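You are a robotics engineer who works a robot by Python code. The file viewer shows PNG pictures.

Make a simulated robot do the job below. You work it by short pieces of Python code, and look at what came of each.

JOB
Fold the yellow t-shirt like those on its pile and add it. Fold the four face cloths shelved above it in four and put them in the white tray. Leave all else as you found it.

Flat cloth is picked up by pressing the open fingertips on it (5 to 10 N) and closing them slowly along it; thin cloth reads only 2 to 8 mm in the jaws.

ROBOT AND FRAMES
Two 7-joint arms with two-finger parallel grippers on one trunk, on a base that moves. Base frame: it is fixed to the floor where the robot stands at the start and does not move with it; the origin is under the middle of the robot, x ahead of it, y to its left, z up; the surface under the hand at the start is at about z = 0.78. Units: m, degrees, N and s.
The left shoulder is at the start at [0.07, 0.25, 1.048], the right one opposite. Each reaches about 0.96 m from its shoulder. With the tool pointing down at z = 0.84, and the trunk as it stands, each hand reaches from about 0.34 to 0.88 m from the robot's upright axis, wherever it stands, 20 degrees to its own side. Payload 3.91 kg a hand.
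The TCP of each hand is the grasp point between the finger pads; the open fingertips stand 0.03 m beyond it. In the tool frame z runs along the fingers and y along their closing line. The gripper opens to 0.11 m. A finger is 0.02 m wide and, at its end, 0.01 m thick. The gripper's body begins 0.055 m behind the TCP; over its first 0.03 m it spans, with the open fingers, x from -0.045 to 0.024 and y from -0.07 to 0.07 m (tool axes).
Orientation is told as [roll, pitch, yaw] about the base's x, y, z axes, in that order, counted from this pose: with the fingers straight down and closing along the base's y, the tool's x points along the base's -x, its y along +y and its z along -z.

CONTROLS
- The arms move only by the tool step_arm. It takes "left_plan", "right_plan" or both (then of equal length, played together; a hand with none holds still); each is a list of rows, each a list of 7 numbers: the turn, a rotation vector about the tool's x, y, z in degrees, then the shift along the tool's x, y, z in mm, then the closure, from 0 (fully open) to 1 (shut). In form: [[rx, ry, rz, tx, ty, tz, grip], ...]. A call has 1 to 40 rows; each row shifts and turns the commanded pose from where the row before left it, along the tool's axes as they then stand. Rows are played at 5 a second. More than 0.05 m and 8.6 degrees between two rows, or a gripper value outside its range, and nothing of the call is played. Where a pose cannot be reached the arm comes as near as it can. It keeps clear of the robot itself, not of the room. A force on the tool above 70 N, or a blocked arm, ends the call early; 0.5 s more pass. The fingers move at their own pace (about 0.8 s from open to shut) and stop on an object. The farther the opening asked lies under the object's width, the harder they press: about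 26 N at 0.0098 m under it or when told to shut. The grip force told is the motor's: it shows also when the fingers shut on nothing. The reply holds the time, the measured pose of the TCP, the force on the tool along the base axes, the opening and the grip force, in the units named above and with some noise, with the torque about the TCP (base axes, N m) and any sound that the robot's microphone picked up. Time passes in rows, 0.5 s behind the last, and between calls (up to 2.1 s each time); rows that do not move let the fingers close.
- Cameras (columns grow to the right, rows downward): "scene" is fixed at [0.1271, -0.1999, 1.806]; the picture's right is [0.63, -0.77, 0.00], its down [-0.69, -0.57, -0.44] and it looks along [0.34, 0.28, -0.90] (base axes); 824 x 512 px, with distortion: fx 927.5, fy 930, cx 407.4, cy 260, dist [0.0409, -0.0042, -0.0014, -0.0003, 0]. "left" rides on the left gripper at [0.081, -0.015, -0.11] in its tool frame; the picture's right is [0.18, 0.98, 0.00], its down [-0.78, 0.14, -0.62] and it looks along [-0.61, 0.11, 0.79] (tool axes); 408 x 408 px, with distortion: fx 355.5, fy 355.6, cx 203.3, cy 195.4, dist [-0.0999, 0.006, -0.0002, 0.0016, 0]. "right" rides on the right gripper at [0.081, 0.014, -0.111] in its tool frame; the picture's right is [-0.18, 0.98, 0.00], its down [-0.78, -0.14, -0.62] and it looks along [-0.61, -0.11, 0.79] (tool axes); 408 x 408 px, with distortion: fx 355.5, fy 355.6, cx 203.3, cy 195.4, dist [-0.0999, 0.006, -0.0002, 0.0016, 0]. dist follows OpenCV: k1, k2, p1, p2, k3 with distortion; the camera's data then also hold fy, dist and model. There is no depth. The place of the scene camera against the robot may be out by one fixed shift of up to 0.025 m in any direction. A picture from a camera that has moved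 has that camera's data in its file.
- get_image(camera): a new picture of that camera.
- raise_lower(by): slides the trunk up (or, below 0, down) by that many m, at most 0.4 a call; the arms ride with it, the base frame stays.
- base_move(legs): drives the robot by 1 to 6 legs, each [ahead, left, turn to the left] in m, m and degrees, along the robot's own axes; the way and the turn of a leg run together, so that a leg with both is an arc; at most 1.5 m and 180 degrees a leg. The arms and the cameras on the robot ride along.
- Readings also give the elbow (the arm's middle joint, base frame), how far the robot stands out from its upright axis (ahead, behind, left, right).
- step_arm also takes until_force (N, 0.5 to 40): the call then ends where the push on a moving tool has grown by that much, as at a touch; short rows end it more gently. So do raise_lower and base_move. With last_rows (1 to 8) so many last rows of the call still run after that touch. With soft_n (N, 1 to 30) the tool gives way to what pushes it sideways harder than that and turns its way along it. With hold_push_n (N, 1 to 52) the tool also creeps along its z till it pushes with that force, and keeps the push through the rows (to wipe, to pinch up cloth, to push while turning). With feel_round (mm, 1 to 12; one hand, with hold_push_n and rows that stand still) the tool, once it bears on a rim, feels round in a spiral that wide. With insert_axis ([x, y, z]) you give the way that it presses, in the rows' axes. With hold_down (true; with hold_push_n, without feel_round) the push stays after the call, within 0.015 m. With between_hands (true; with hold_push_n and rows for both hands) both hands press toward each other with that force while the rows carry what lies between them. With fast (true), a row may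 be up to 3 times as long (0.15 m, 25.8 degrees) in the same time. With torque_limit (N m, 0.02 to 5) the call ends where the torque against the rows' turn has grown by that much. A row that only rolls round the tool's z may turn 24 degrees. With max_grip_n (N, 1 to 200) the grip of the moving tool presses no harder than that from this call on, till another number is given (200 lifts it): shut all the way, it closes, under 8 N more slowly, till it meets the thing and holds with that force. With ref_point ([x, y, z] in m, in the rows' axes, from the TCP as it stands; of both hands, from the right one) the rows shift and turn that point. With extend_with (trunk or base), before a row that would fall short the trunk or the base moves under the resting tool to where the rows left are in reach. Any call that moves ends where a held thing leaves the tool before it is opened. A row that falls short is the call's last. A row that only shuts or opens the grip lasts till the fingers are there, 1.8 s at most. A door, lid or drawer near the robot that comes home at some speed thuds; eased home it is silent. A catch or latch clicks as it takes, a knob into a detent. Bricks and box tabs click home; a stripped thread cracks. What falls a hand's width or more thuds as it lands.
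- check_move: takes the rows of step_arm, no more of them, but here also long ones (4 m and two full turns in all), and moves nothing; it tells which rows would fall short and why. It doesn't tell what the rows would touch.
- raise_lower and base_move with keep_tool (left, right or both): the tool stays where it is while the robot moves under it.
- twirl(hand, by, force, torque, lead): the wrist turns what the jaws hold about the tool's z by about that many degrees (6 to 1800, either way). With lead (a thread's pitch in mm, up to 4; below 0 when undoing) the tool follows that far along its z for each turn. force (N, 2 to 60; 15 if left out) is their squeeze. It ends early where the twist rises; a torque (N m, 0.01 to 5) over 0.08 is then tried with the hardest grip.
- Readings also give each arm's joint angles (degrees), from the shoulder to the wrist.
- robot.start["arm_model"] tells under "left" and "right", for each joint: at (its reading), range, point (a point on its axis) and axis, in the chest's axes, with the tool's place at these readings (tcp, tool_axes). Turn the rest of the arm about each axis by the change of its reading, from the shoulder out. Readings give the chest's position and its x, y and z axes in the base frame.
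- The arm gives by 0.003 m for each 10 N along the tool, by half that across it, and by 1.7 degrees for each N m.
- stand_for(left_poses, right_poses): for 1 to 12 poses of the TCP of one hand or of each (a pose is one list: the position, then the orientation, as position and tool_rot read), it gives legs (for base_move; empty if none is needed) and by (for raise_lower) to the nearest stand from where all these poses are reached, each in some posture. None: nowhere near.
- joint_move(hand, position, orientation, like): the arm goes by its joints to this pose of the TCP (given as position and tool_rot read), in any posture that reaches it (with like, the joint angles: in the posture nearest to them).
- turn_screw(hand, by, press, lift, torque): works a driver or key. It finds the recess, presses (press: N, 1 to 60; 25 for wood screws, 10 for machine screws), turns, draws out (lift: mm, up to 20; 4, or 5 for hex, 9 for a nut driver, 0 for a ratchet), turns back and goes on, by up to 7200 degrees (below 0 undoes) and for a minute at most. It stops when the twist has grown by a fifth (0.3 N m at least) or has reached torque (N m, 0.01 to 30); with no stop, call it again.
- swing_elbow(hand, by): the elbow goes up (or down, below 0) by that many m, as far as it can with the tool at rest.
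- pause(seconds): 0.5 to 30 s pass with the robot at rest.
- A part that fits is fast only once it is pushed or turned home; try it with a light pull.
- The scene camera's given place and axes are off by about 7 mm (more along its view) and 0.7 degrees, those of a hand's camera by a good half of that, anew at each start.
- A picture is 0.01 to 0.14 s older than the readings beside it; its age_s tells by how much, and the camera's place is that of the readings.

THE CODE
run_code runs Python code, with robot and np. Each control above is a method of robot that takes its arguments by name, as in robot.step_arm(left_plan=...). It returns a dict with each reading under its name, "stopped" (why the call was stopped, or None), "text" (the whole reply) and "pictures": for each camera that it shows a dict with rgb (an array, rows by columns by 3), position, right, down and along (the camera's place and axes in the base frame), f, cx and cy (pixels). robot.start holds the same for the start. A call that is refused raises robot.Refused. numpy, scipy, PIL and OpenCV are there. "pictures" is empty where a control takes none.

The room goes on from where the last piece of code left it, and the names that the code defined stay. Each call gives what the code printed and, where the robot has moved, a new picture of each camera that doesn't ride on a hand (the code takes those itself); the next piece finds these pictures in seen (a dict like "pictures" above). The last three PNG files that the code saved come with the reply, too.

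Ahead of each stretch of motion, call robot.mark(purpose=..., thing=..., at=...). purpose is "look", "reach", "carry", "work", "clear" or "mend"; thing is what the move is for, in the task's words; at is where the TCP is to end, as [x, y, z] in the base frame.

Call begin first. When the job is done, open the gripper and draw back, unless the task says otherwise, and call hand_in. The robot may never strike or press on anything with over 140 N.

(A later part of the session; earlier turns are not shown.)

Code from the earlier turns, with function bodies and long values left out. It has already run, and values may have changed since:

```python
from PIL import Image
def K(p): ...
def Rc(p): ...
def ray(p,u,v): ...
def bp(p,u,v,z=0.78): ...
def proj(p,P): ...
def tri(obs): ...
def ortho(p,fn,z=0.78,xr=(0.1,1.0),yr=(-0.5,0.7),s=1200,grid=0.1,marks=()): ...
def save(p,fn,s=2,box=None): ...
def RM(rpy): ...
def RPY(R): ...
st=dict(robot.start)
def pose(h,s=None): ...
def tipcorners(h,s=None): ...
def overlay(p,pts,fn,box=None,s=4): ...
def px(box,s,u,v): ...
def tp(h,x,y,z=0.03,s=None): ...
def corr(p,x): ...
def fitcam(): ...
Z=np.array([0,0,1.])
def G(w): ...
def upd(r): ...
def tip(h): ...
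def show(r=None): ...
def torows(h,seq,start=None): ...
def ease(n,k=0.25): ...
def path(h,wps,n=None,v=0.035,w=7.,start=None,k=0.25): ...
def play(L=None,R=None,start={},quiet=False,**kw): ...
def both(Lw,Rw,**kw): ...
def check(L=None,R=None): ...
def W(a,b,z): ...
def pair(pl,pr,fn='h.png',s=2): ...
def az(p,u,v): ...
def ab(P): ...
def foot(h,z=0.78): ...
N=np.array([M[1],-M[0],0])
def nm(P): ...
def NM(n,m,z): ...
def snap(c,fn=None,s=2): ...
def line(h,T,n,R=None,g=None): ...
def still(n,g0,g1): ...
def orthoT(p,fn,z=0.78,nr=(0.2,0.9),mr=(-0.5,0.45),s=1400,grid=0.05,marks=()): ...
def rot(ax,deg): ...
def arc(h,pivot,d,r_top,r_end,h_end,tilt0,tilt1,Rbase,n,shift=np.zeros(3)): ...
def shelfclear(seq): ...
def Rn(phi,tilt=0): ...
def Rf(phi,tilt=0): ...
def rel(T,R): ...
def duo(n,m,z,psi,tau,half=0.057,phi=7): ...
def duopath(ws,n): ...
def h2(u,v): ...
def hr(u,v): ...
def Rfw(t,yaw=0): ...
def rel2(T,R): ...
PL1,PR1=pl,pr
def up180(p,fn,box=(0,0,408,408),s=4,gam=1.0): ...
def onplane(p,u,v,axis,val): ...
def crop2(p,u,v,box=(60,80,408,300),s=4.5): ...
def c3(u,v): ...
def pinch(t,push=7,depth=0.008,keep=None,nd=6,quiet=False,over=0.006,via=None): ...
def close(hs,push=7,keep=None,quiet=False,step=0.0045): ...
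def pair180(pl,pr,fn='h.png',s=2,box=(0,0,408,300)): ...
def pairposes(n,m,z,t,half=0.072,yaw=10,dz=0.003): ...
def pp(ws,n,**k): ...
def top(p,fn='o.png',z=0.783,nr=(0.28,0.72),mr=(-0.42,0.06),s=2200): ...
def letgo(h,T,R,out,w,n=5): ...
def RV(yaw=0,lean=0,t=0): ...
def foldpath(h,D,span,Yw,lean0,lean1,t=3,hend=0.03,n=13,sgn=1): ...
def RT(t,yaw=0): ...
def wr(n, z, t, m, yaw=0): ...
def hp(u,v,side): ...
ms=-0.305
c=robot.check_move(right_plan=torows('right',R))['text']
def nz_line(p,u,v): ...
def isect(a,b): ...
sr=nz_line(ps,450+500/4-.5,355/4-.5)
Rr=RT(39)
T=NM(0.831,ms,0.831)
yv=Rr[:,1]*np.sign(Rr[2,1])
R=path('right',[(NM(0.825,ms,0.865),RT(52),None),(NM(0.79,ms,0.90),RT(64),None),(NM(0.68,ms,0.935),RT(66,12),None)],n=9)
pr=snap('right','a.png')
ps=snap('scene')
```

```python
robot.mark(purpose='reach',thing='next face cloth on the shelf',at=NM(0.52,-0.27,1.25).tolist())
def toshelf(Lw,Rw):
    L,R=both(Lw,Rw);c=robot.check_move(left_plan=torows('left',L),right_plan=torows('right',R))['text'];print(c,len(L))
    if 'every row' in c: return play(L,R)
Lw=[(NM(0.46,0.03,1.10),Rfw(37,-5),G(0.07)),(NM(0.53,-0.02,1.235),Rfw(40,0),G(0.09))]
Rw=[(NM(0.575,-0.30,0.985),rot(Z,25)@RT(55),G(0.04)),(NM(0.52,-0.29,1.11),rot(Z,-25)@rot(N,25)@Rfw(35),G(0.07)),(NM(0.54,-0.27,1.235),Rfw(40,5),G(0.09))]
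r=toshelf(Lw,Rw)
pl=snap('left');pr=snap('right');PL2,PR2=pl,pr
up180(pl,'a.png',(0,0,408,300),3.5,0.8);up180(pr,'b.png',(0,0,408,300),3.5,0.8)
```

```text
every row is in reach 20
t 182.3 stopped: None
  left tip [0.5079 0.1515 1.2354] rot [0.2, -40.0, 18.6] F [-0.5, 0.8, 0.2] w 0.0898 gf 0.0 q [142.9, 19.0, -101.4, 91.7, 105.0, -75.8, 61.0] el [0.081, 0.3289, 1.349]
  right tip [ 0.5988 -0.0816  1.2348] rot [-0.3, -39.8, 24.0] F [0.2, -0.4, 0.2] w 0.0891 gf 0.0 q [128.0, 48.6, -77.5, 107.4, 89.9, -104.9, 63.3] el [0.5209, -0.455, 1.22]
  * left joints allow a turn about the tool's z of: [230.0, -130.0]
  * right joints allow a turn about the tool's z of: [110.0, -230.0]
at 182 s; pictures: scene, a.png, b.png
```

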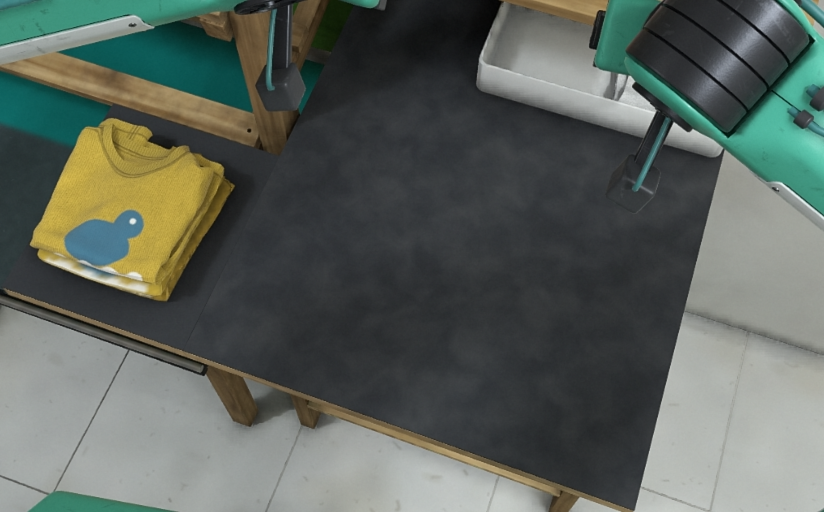

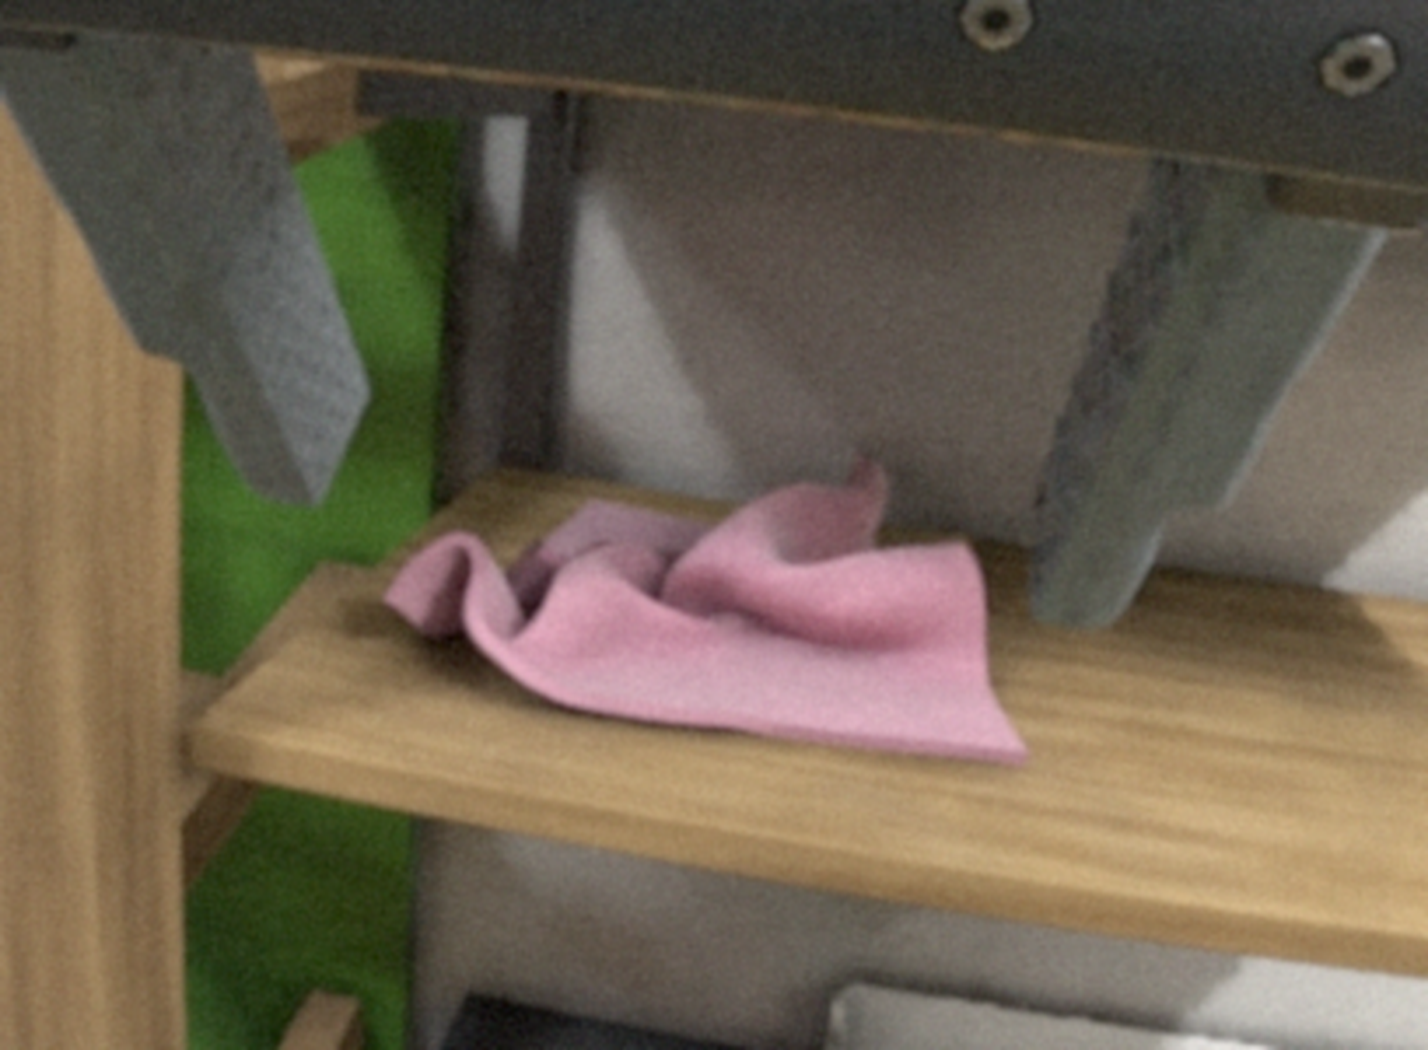

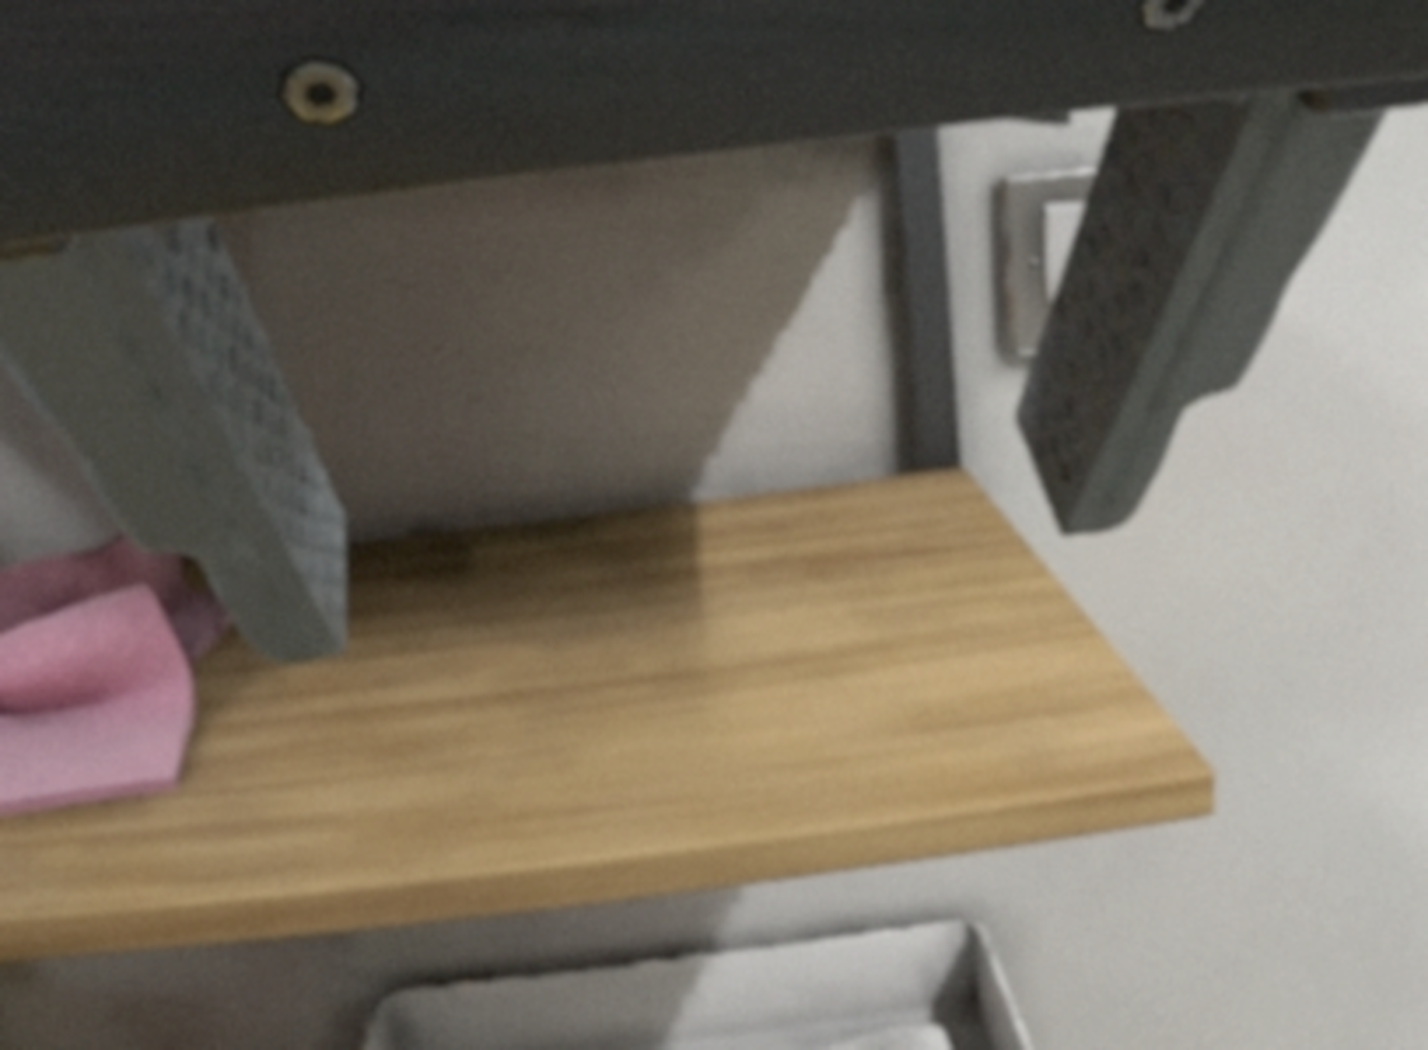

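```python
for nme,a,b in[('FR',(1226,744),(1026,762)),('FL',(545,632),(386,600)),('crest',(622,552),(460,535)),('shelf FL',(372,792),(190,735))]:
    X,e=tri([(PL1,*crop2(0,*a)),(pl,*c3(*b))]);print(nme,nm(X),np.round(e,4))
print('FR stereo',nm(tri([(pl,*c3(1026,762)),(pr,*c3(177,788))])[0]))
print('on shelf',[nm(bp(pl,*c3(*uv),1.103)).tolist() for uv in[(1026,762),(740,733),(590,712),(190,735),(800,872)]])
print('post',[nm(onplane(pl,*c3(183,v),N,0.675)).tolist() for v in(400,900)],nm(onplane(pl,*c3(100,700),N,0.615)))
print('upper edge',[nm(onplane(pl,*c3(*uv),N,0.658)).tolist() for uv in[(500,80),(1000,143)]])
RSL=Rfw(55,28);RSR=Rfw(55,32)
Lw=[(NM(0.662,0.042,1.155),RSL,G(0.045))];Rw=[(NM(0.60,-0.19,1.20),Rfw(48,22),G(0.06)),(NM(0.678,-0.113,1.145),RSR,G(0.036))]
robot.mark(purpose='reach',thing='pink face cloth: front corners',at=NM(0.705,0.066,1.14).tolist())
r=toshelf(Lw,Rw)
pl=snap('left');pr=snap('right');up180(pl,'a.png',(0,0,408,300),3.5,0.8);up180(pr,'b.png',(0,0,408,300),3.5,0.8)
```

```text
FR [ 0.729 -0.11   1.099] [0.0006 0.0006]
FL [0.726 0.094 1.12 ] [0.0002 0.0002]
crest [0.736 0.074 1.142] [0.0005 0.0005]
shelf FL [0.671 0.129 1.096] [0.0013 0.0013]
FR stereo [ 0.718 -0.108  1.108]
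on shelf [[0.722, -0.109, 1.103], [0.712, -0.023, 1.103], [0.71, 0.022, 1.103], [0.658, 0.122, 1.103], [0.648, -0.045, 1.103]]
post [[0.675, 0.135, 1.192], [0.675, 0.136, 1.034]] [0.615 0.121 1.135]
upper edge [[0.658, 0.048, 1.285], [0.658, -0.066, 1.284]]
every row is in reach 9
t 185.2 stopped: None
  left tip [0.6133 0.2534 1.1548] rot [-0.3, -55.1, 47.0] F [-0.9, 0.5, 0.7] w 0.0439 gf 0.0 q [136.8, 7.9, -118.5, 84.1, 82.4, -73.0, 90.1] el [0.1569, 0.288, 1.3291]
  right tip [0.6777 0.1119 1.1452] rot [0.5, -55.2, 50.5] F [0.2, 0.0, 0.7] w 0.0352 gf 0.1 q [108.3, 40.8, -79.4, 100.9, 70.8, -67.9, 45.3] el [0.5711, -0.3791, 1.147]
  * left joints allow a turn about the tool's z of: [260.0, -80.0]
  * right joints allow a turn about the tool's z of: [130.0, -220.0]
at 185 s; pictures: scene, a.png, b.png
```

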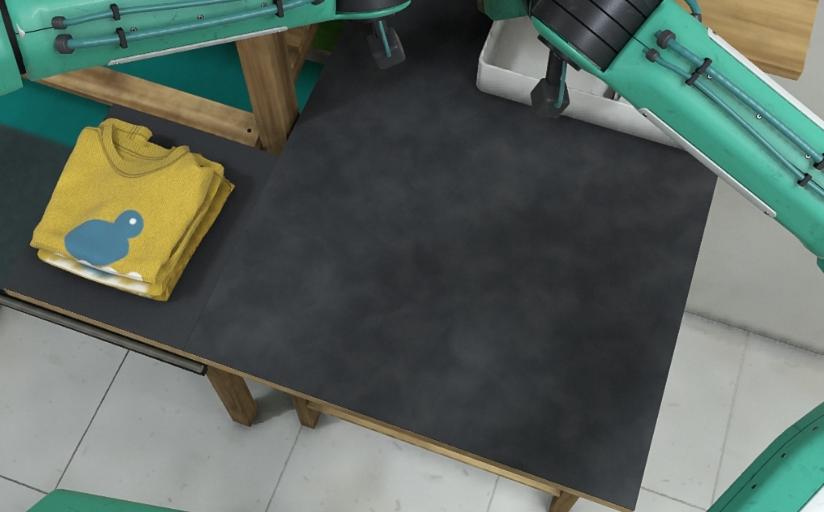

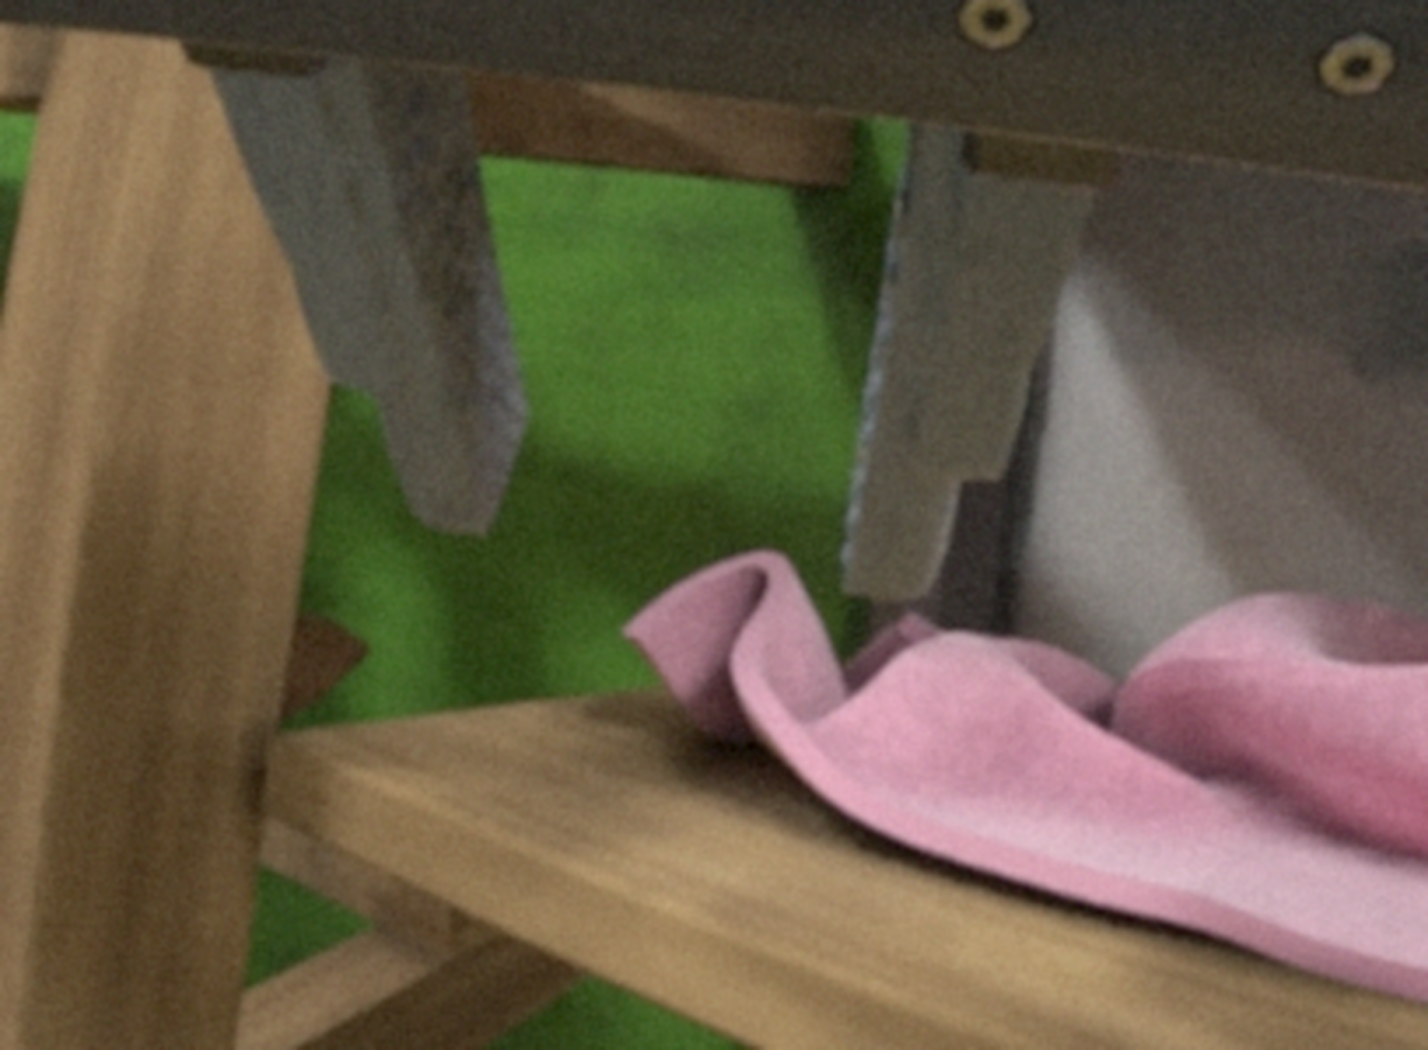

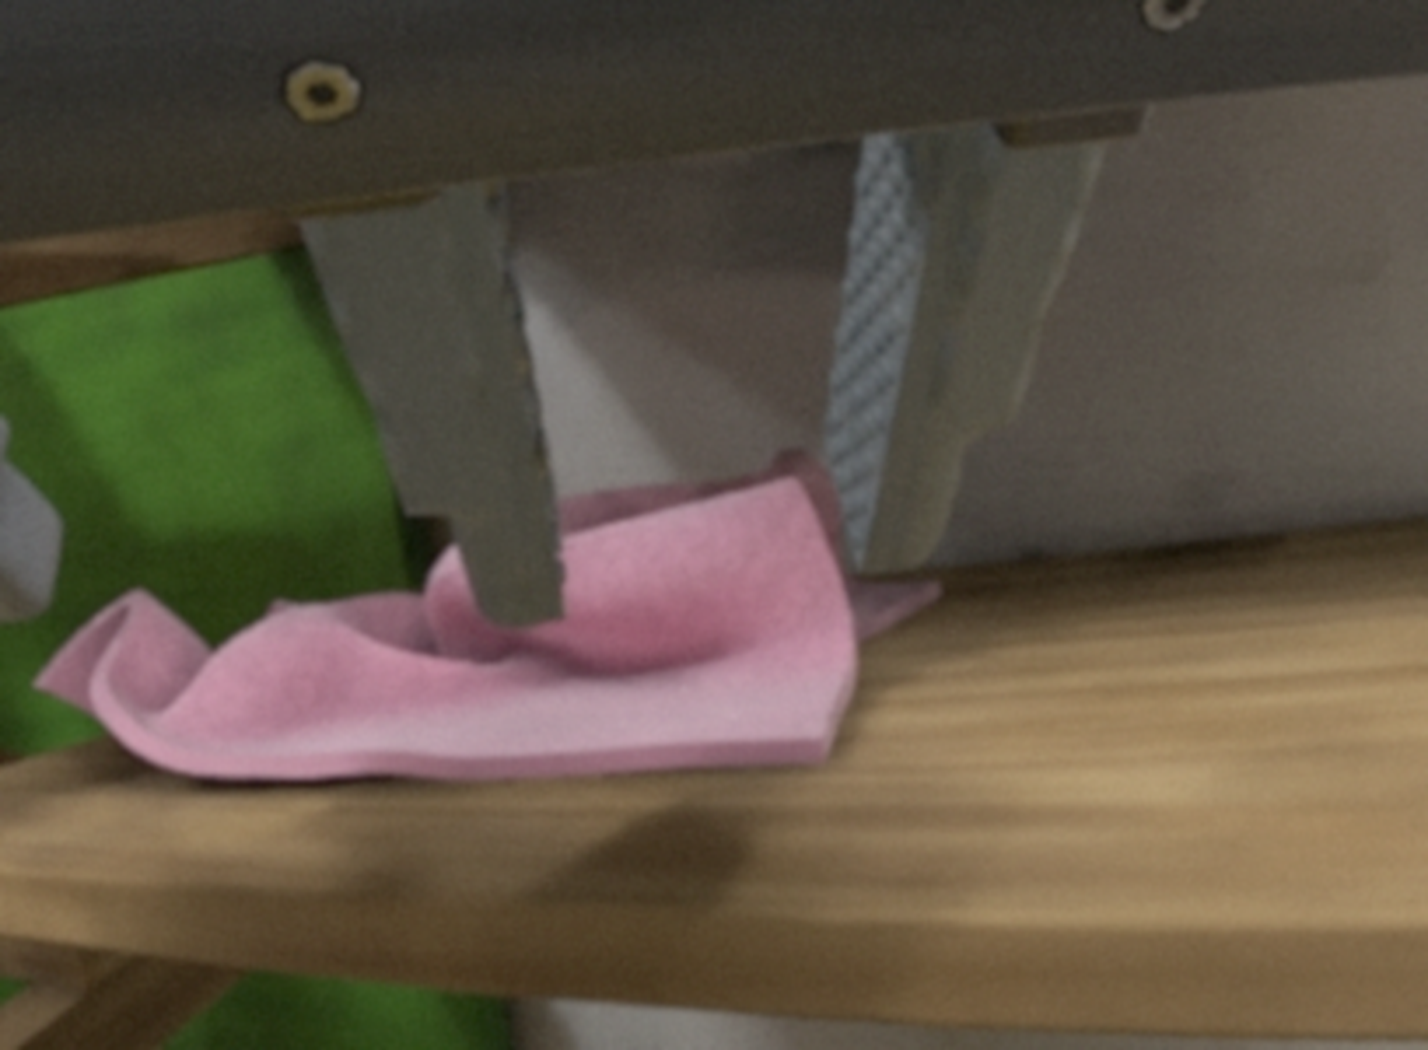

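```python
for nme,obs in[('FL',[(PL2,*c3(386,600)),(pl,*c3(624,632)),(pr,*c3(36,684))]),('crest',[(PL2,*c3(460,535)),(pl,*c3(765,552)),(pr,*c3(138,590))]),('inner leg edge',[(PL2,*c3(470,620)),(pl,*c3(738,665)),(pr,*c3(97,690))]),('FR',[(PL2,*c3(1026,762)),(PR2,*c3(177,788)),(pr,*c3(828,758))])]:
    X,e=tri(obs);print(nme,nm(X),np.round(e,4),'L only',nm(tri(obs[:2])[0]),'23',nm(tri(obs[1:])[0]))
print('R edge',[nm(bp(pr,*c3(*uv),1.10)).tolist() for uv in[(828,758),(500,775),(855,680),(1200,928)]])
```

```text
FL [0.72  0.092 1.123] [0.0004 0.0009 0.0011] L only [0.721 0.092 1.123] 23 [0.718 0.09  1.123]
crest [0.739 0.075 1.141] [0.0005 0.0012 0.0008] L only [0.739 0.075 1.141] 23 [0.738 0.074 1.141]
inner leg edge [0.716 0.063 1.123] [0.0005 0.0015 0.002 ] L only [0.716 0.063 1.124] 23 [0.714 0.062 1.123]
FR [ 0.72  -0.108  1.105] [0.0011 0.0032 0.0023] L only [ 0.718 -0.108  1.108] 23 [ 0.743 -0.097  1.096]
R edge [[0.729, -0.104, 1.1], [0.722, -0.041, 1.1], [0.784, -0.089, 1.1], [0.665, -0.17, 1.1]]
at 185 s; pictures: none, as the robot has not moved
```

```python
RSR=Rfw(55,21)
TLg=NM(0.745,0.086,1.119)
L=path('left',[(NM(0.70,0.063,1.138),RSL,G(0.05)),(TLg,RSL,G(0.05))],n=7)
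R=path('right',[(NM(0.72,-0.09,1.135),Rfw(55,25),G(0.036)),(NM(0.747,-0.079,1.120),RSR,G(0.036))],n=7)
c=robot.check_move(left_plan=torows('left',L),right_plan=torows('right',R))['text'];print(c)
if 'every row' in c:
    play(L,R)
    pl=snap('left');pr=snap('right');pair180(pl,pr,'a.png')
```

```text
every row is in reach
t 187.1 stopped: None
  left tip [0.6775 0.3213 1.1196] rot [-0.4, -55.0, 47.2] F [-1.1, 0.2, 1.8] w 0.05 gf 0.0 q [128.5, 6.2, -122.2, 70.8, 79.9, -66.0, 83.1] el [0.197, 0.298, 1.286]
  right tip [0.7324 0.1663 1.1205] rot [-0.1, -54.8, 39.5] F [0.4, -0.1, 0.4] w 0.0352 gf 0.1 q [107.2, 30.7, -84.2, 88.4, 61.6, -69.6, 53.7] el [0.574, -0.3071, 1.152]
  * left joints allow a turn about the tool's z of: [250.0, -90.0]
  * right joints allow a turn about the tool's z of: [70.0, -230.0]
at 187 s; pictures: scene, a.png
```

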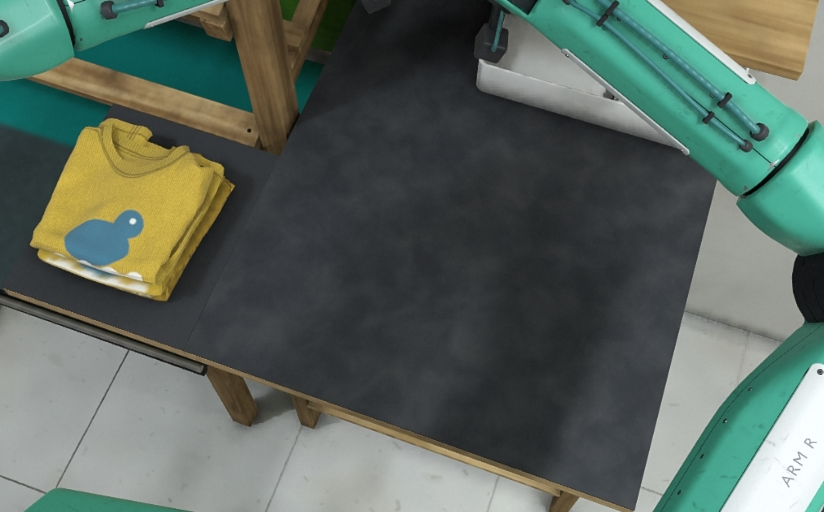

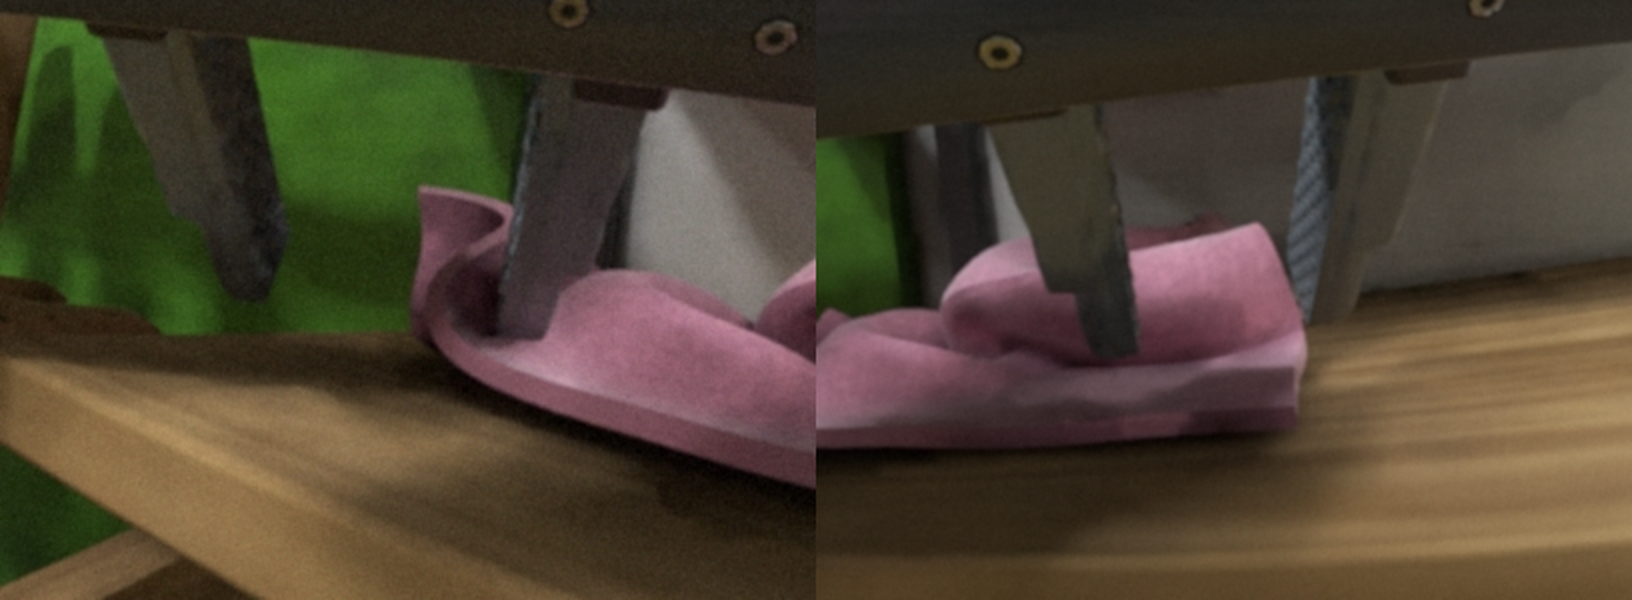

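```python
TL,Rl=tip('left');lat=Rl[:,1]
R=path('right',[(NM(0.742,-0.074,1.114),RSR,None),(NM(0.742,-0.074,1.100),RSR,None)],n=5,k=0)
L=[(TL-lat*(0.05-w)/2*0.8,Rl,G(w)) for w in(0.04,0.03,0.02,0.011,0.011)]
L[-1]=(L[-1][0],Rl,1.);L[-2]=(L[-2][0],Rl,1.)
r=play(L,R,until_force=3.5)
print(st['left_gripper_width'],nm(tip('right')[0]))
```

```text
t 188.9 stopped: stopped in row 5 (right hand): the force on the tool changed by as much as was asked; the commanded pose now lies on the row's line, as far along as the tool got
  left tip [0.6877 0.3118 1.1182] rot [-0.2, -54.9, 47.0] F [-0.7, 0.6, 1.2] w 0.0026 gf 26.3 q [127.4, 4.4, -121.5, 68.3, 80.1, -66.5, 82.4] el [0.2069, 0.29, 1.28]
  right tip [0.7261 0.1689 1.1075] rot [0.2, -55.5, 39.8] F [0.7, 0.7, 2.8] w 0.0354 gf 0.1 q [105.8, 31.1, -84.2, 90.4, 59.6, -68.9, 55.3] el [0.577, -0.3091, 1.1432]
  * left joints allow a turn about the tool's z of: [250.0, -90.0]
  * right joints allow a turn about the tool's z of: [70.0, -230.0]
  * stopped in row 5 (right hand): the force on the tool changed by as much as was asked; the commanded pose now lies on the row's line, as far along as the tool got
0.0026 [ 0.742 -0.074  1.108]
at 189 s; pictures: scene
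```

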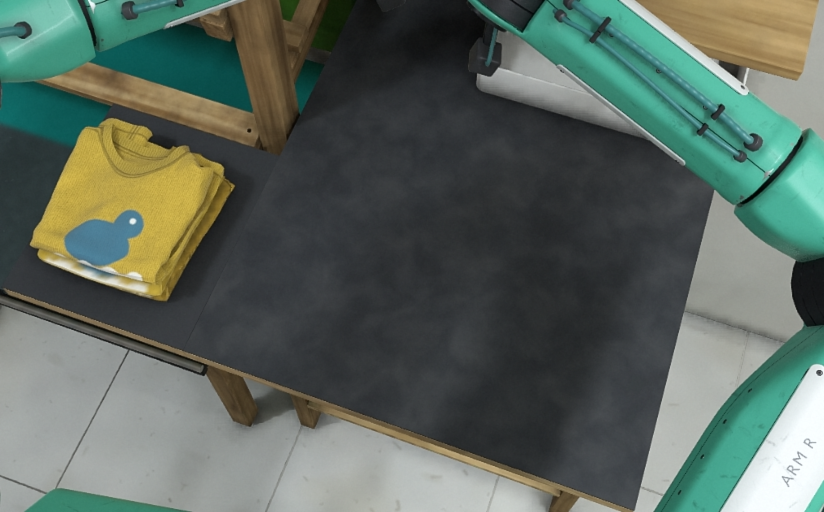

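```python
r=close(['right'],keep={'right':RSR[:,1]*0.4})
pl=snap('left');pr=snap('right');pair180(pl,pr,'a.png')
```

```text
t 201.5 stopped: None
  left tip [0.6873 0.3114 1.1186] rot [-0.3, -54.8, 47.0] F [-0.8, 0.2, 1.3] w 0.0026 gf 25.6 q [127.4, 4.4, -121.5, 68.2, 80.1, -66.5, 82.3] el [0.2069, 0.29, 1.28]
  right tip [0.722  0.1731 1.1075] rot [-0.2, -55.4, 40.3] F [-0.3, -0.7, 6.6] w 0.0043 gf 9.1 q [105.7, 30.4, -84.1, 90.3, 59.3, -69.4, 55.6] el [0.577, -0.3041, 1.1432]
  * right joints allow a turn about the tool's z of: [70.0, -230.0]
[[0.739, -0.069, 1.107]]
at 202 s; pictures: scene, a.png
```

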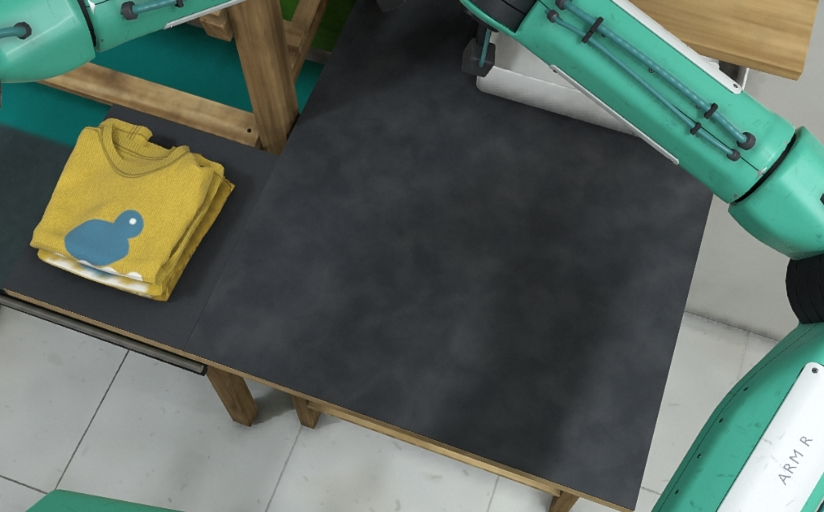

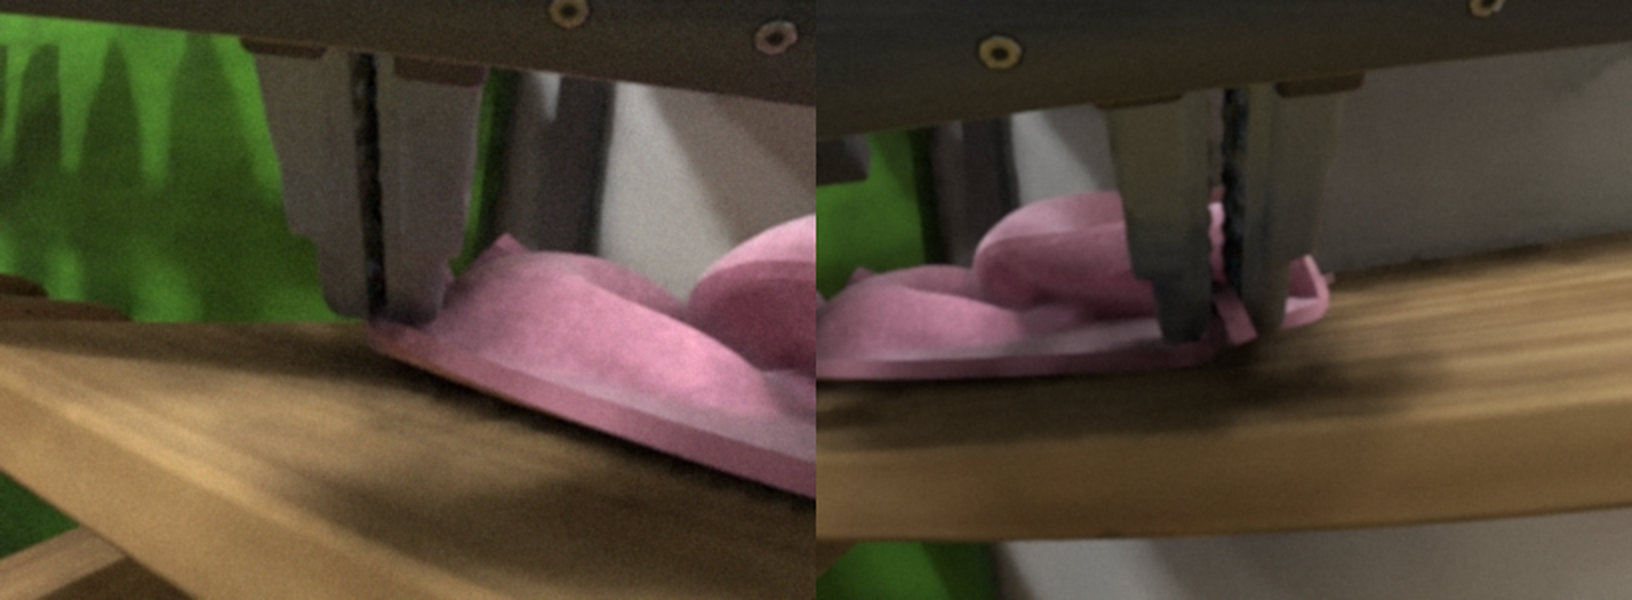

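```python
def two(n,m,z,t,yl,yr,half=0.071,dz=0.003,dn=0.):
    return (NM(n+dn,m+half,z+dz),Rfw(t,yl),1.),(NM(n-dn,m-half,z-dz),Rfw(t,yr),1.)
def tp2(ws,n,**k):
    return path('left',[two(*w,**k)[0] for w in ws],n=n),path('right',[two(*w,**k)[1] for w in ws],n=n)
def run2(L,R,**k):
    c=robot.check_move(left_plan=torows('left',L),right_plan=torows('right',R))['text']
    if 'every row' in c: return play(L,R,**k)
    print(c)
robot.mark(purpose='carry',thing='pink face cloth to the table',at=NM(0.385,-0.17,1.075).tolist())
L,R=tp2([(0.72,-0.01,1.132,55,27,22),(0.65,-0.05,1.165,54,22,22),(0.57,-0.10,1.20,50,14,20),(0.49,-0.14,1.213,46,8,20),(0.425,-0.16,1.165,40,6,18),(0.39,-0.17,1.05,30,6,18)],24,half=0.0715)
r=run2(L,R)
pl=snap('left');pr=snap('right');pair180(pl,pr);ps=snap('scene','s.png')
```

```text
t 206.8 stopped: None
  left tip [0.4017 0.0316 1.052 ] rot [-0.1, -30.2, 25.3] F [-0.6, 1.0, 0.5] w 0.0024 gf 26.3 q [141.9, 11.2, -101.6, 117.7, 105.5, -71.5, 97.8] el [0.119, 0.2889, 1.3541]
  right tip [ 0.4478 -0.1033  1.0441] rot [-0.1, -29.8, 37.0] F [0.3, 0.0, 0.0] w 0.0043 gf 8.6 q [116.4, 55.6, -73.9, 141.3, 99.4, -96.8, 80.5] el [0.5351, -0.4841, 1.1569]
  * left joints allow a turn about the tool's z of: [270.0, -90.0]
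  * right joints allow a turn about the tool's z of: [90.0, -250.0]
at 208 s; pictures: scene, h.png, s.png
```

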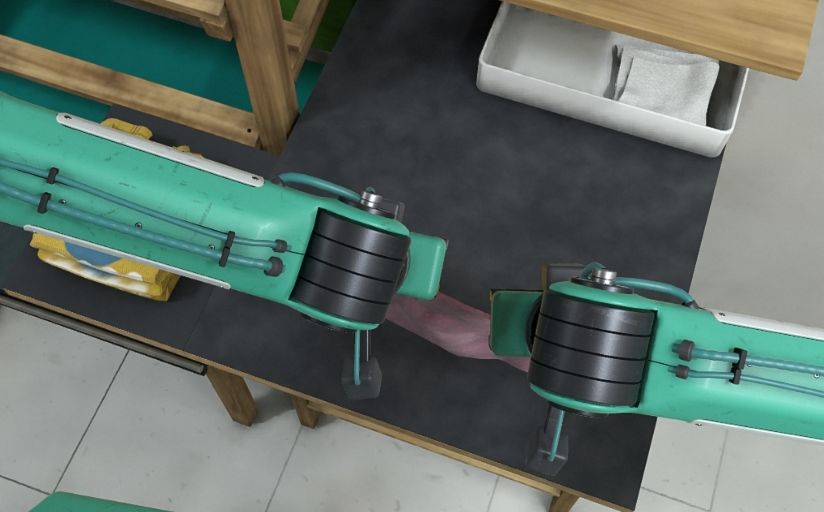

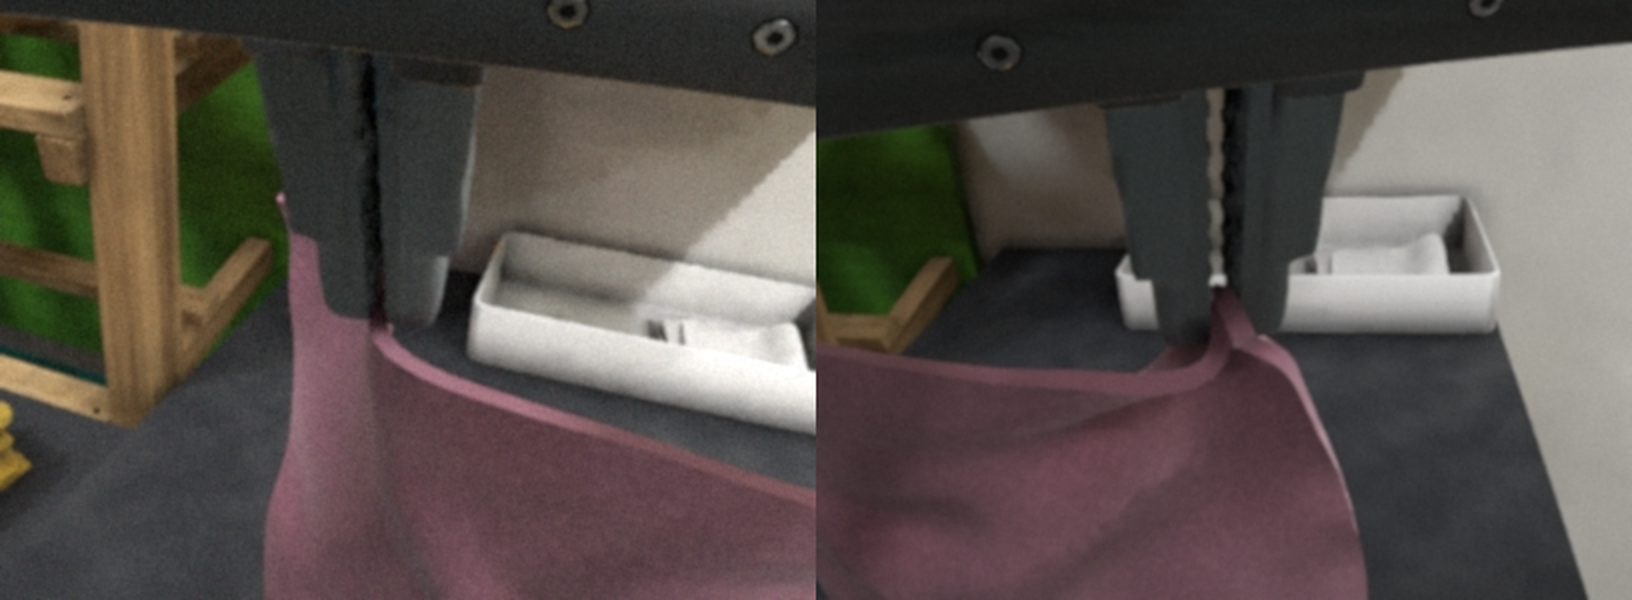

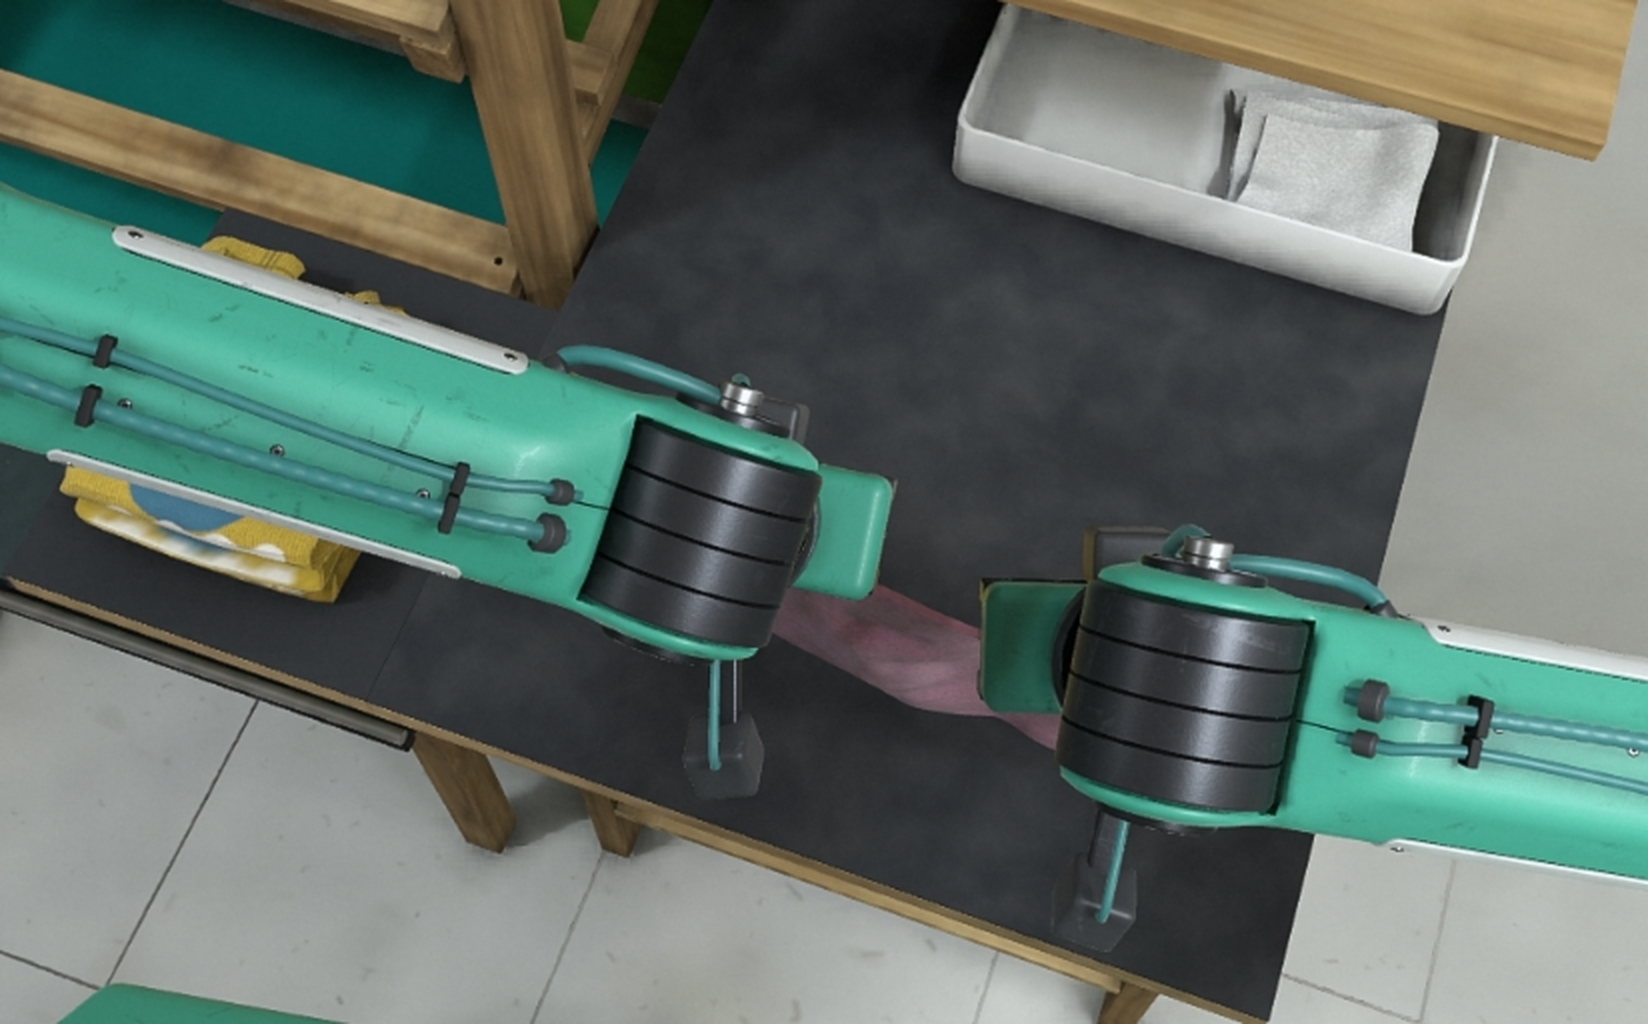

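```python
robot.mark(purpose='work',thing='pink face cloth: first fold',at=NM(0.46,-0.24,0.825).tolist())
L,R=tp2([(0.40,-0.17,1.005,30,4,16),(0.465,-0.17,0.955,30,2,14),(0.54,-0.17,0.89,30,0,12),(0.625,-0.17,0.848,30,0,12)],15,half=0.0745)
r=run2(L,R)
pl=snap('left');pr=snap('right');pair180(pl,pr);ps=snap('scene');_=top(ps)
```

```text
t 211.0 stopped: None
  left tip [0.6224 0.1102 0.8506] rot [0.2, -29.6, 18.5] F [-0.2, 0.0, 0.5] w 0.0022 gf 25.8 q [114.3, 0.9, -120.6, 88.1, 85.3, -53.6, 79.5] el [0.2581, 0.291, 1.201]
  right tip [ 0.6709 -0.0297  0.845 ] rot [0.0, -29.8, 30.8] F [-0.2, 0.7, 0.1] w 0.0043 gf 9.2 q [92.0, 53.7, -93.4, 115.1, 63.2, -74.2, 65.4] el [0.5639, -0.4571, 1.0521]
  * left joints allow a turn about the tool's z of: [250.0, -90.0]
  * right joints allow a turn about the tool's z of: [110.0, -250.0]
at 211 s; pictures: scene, h.png, o.png
```

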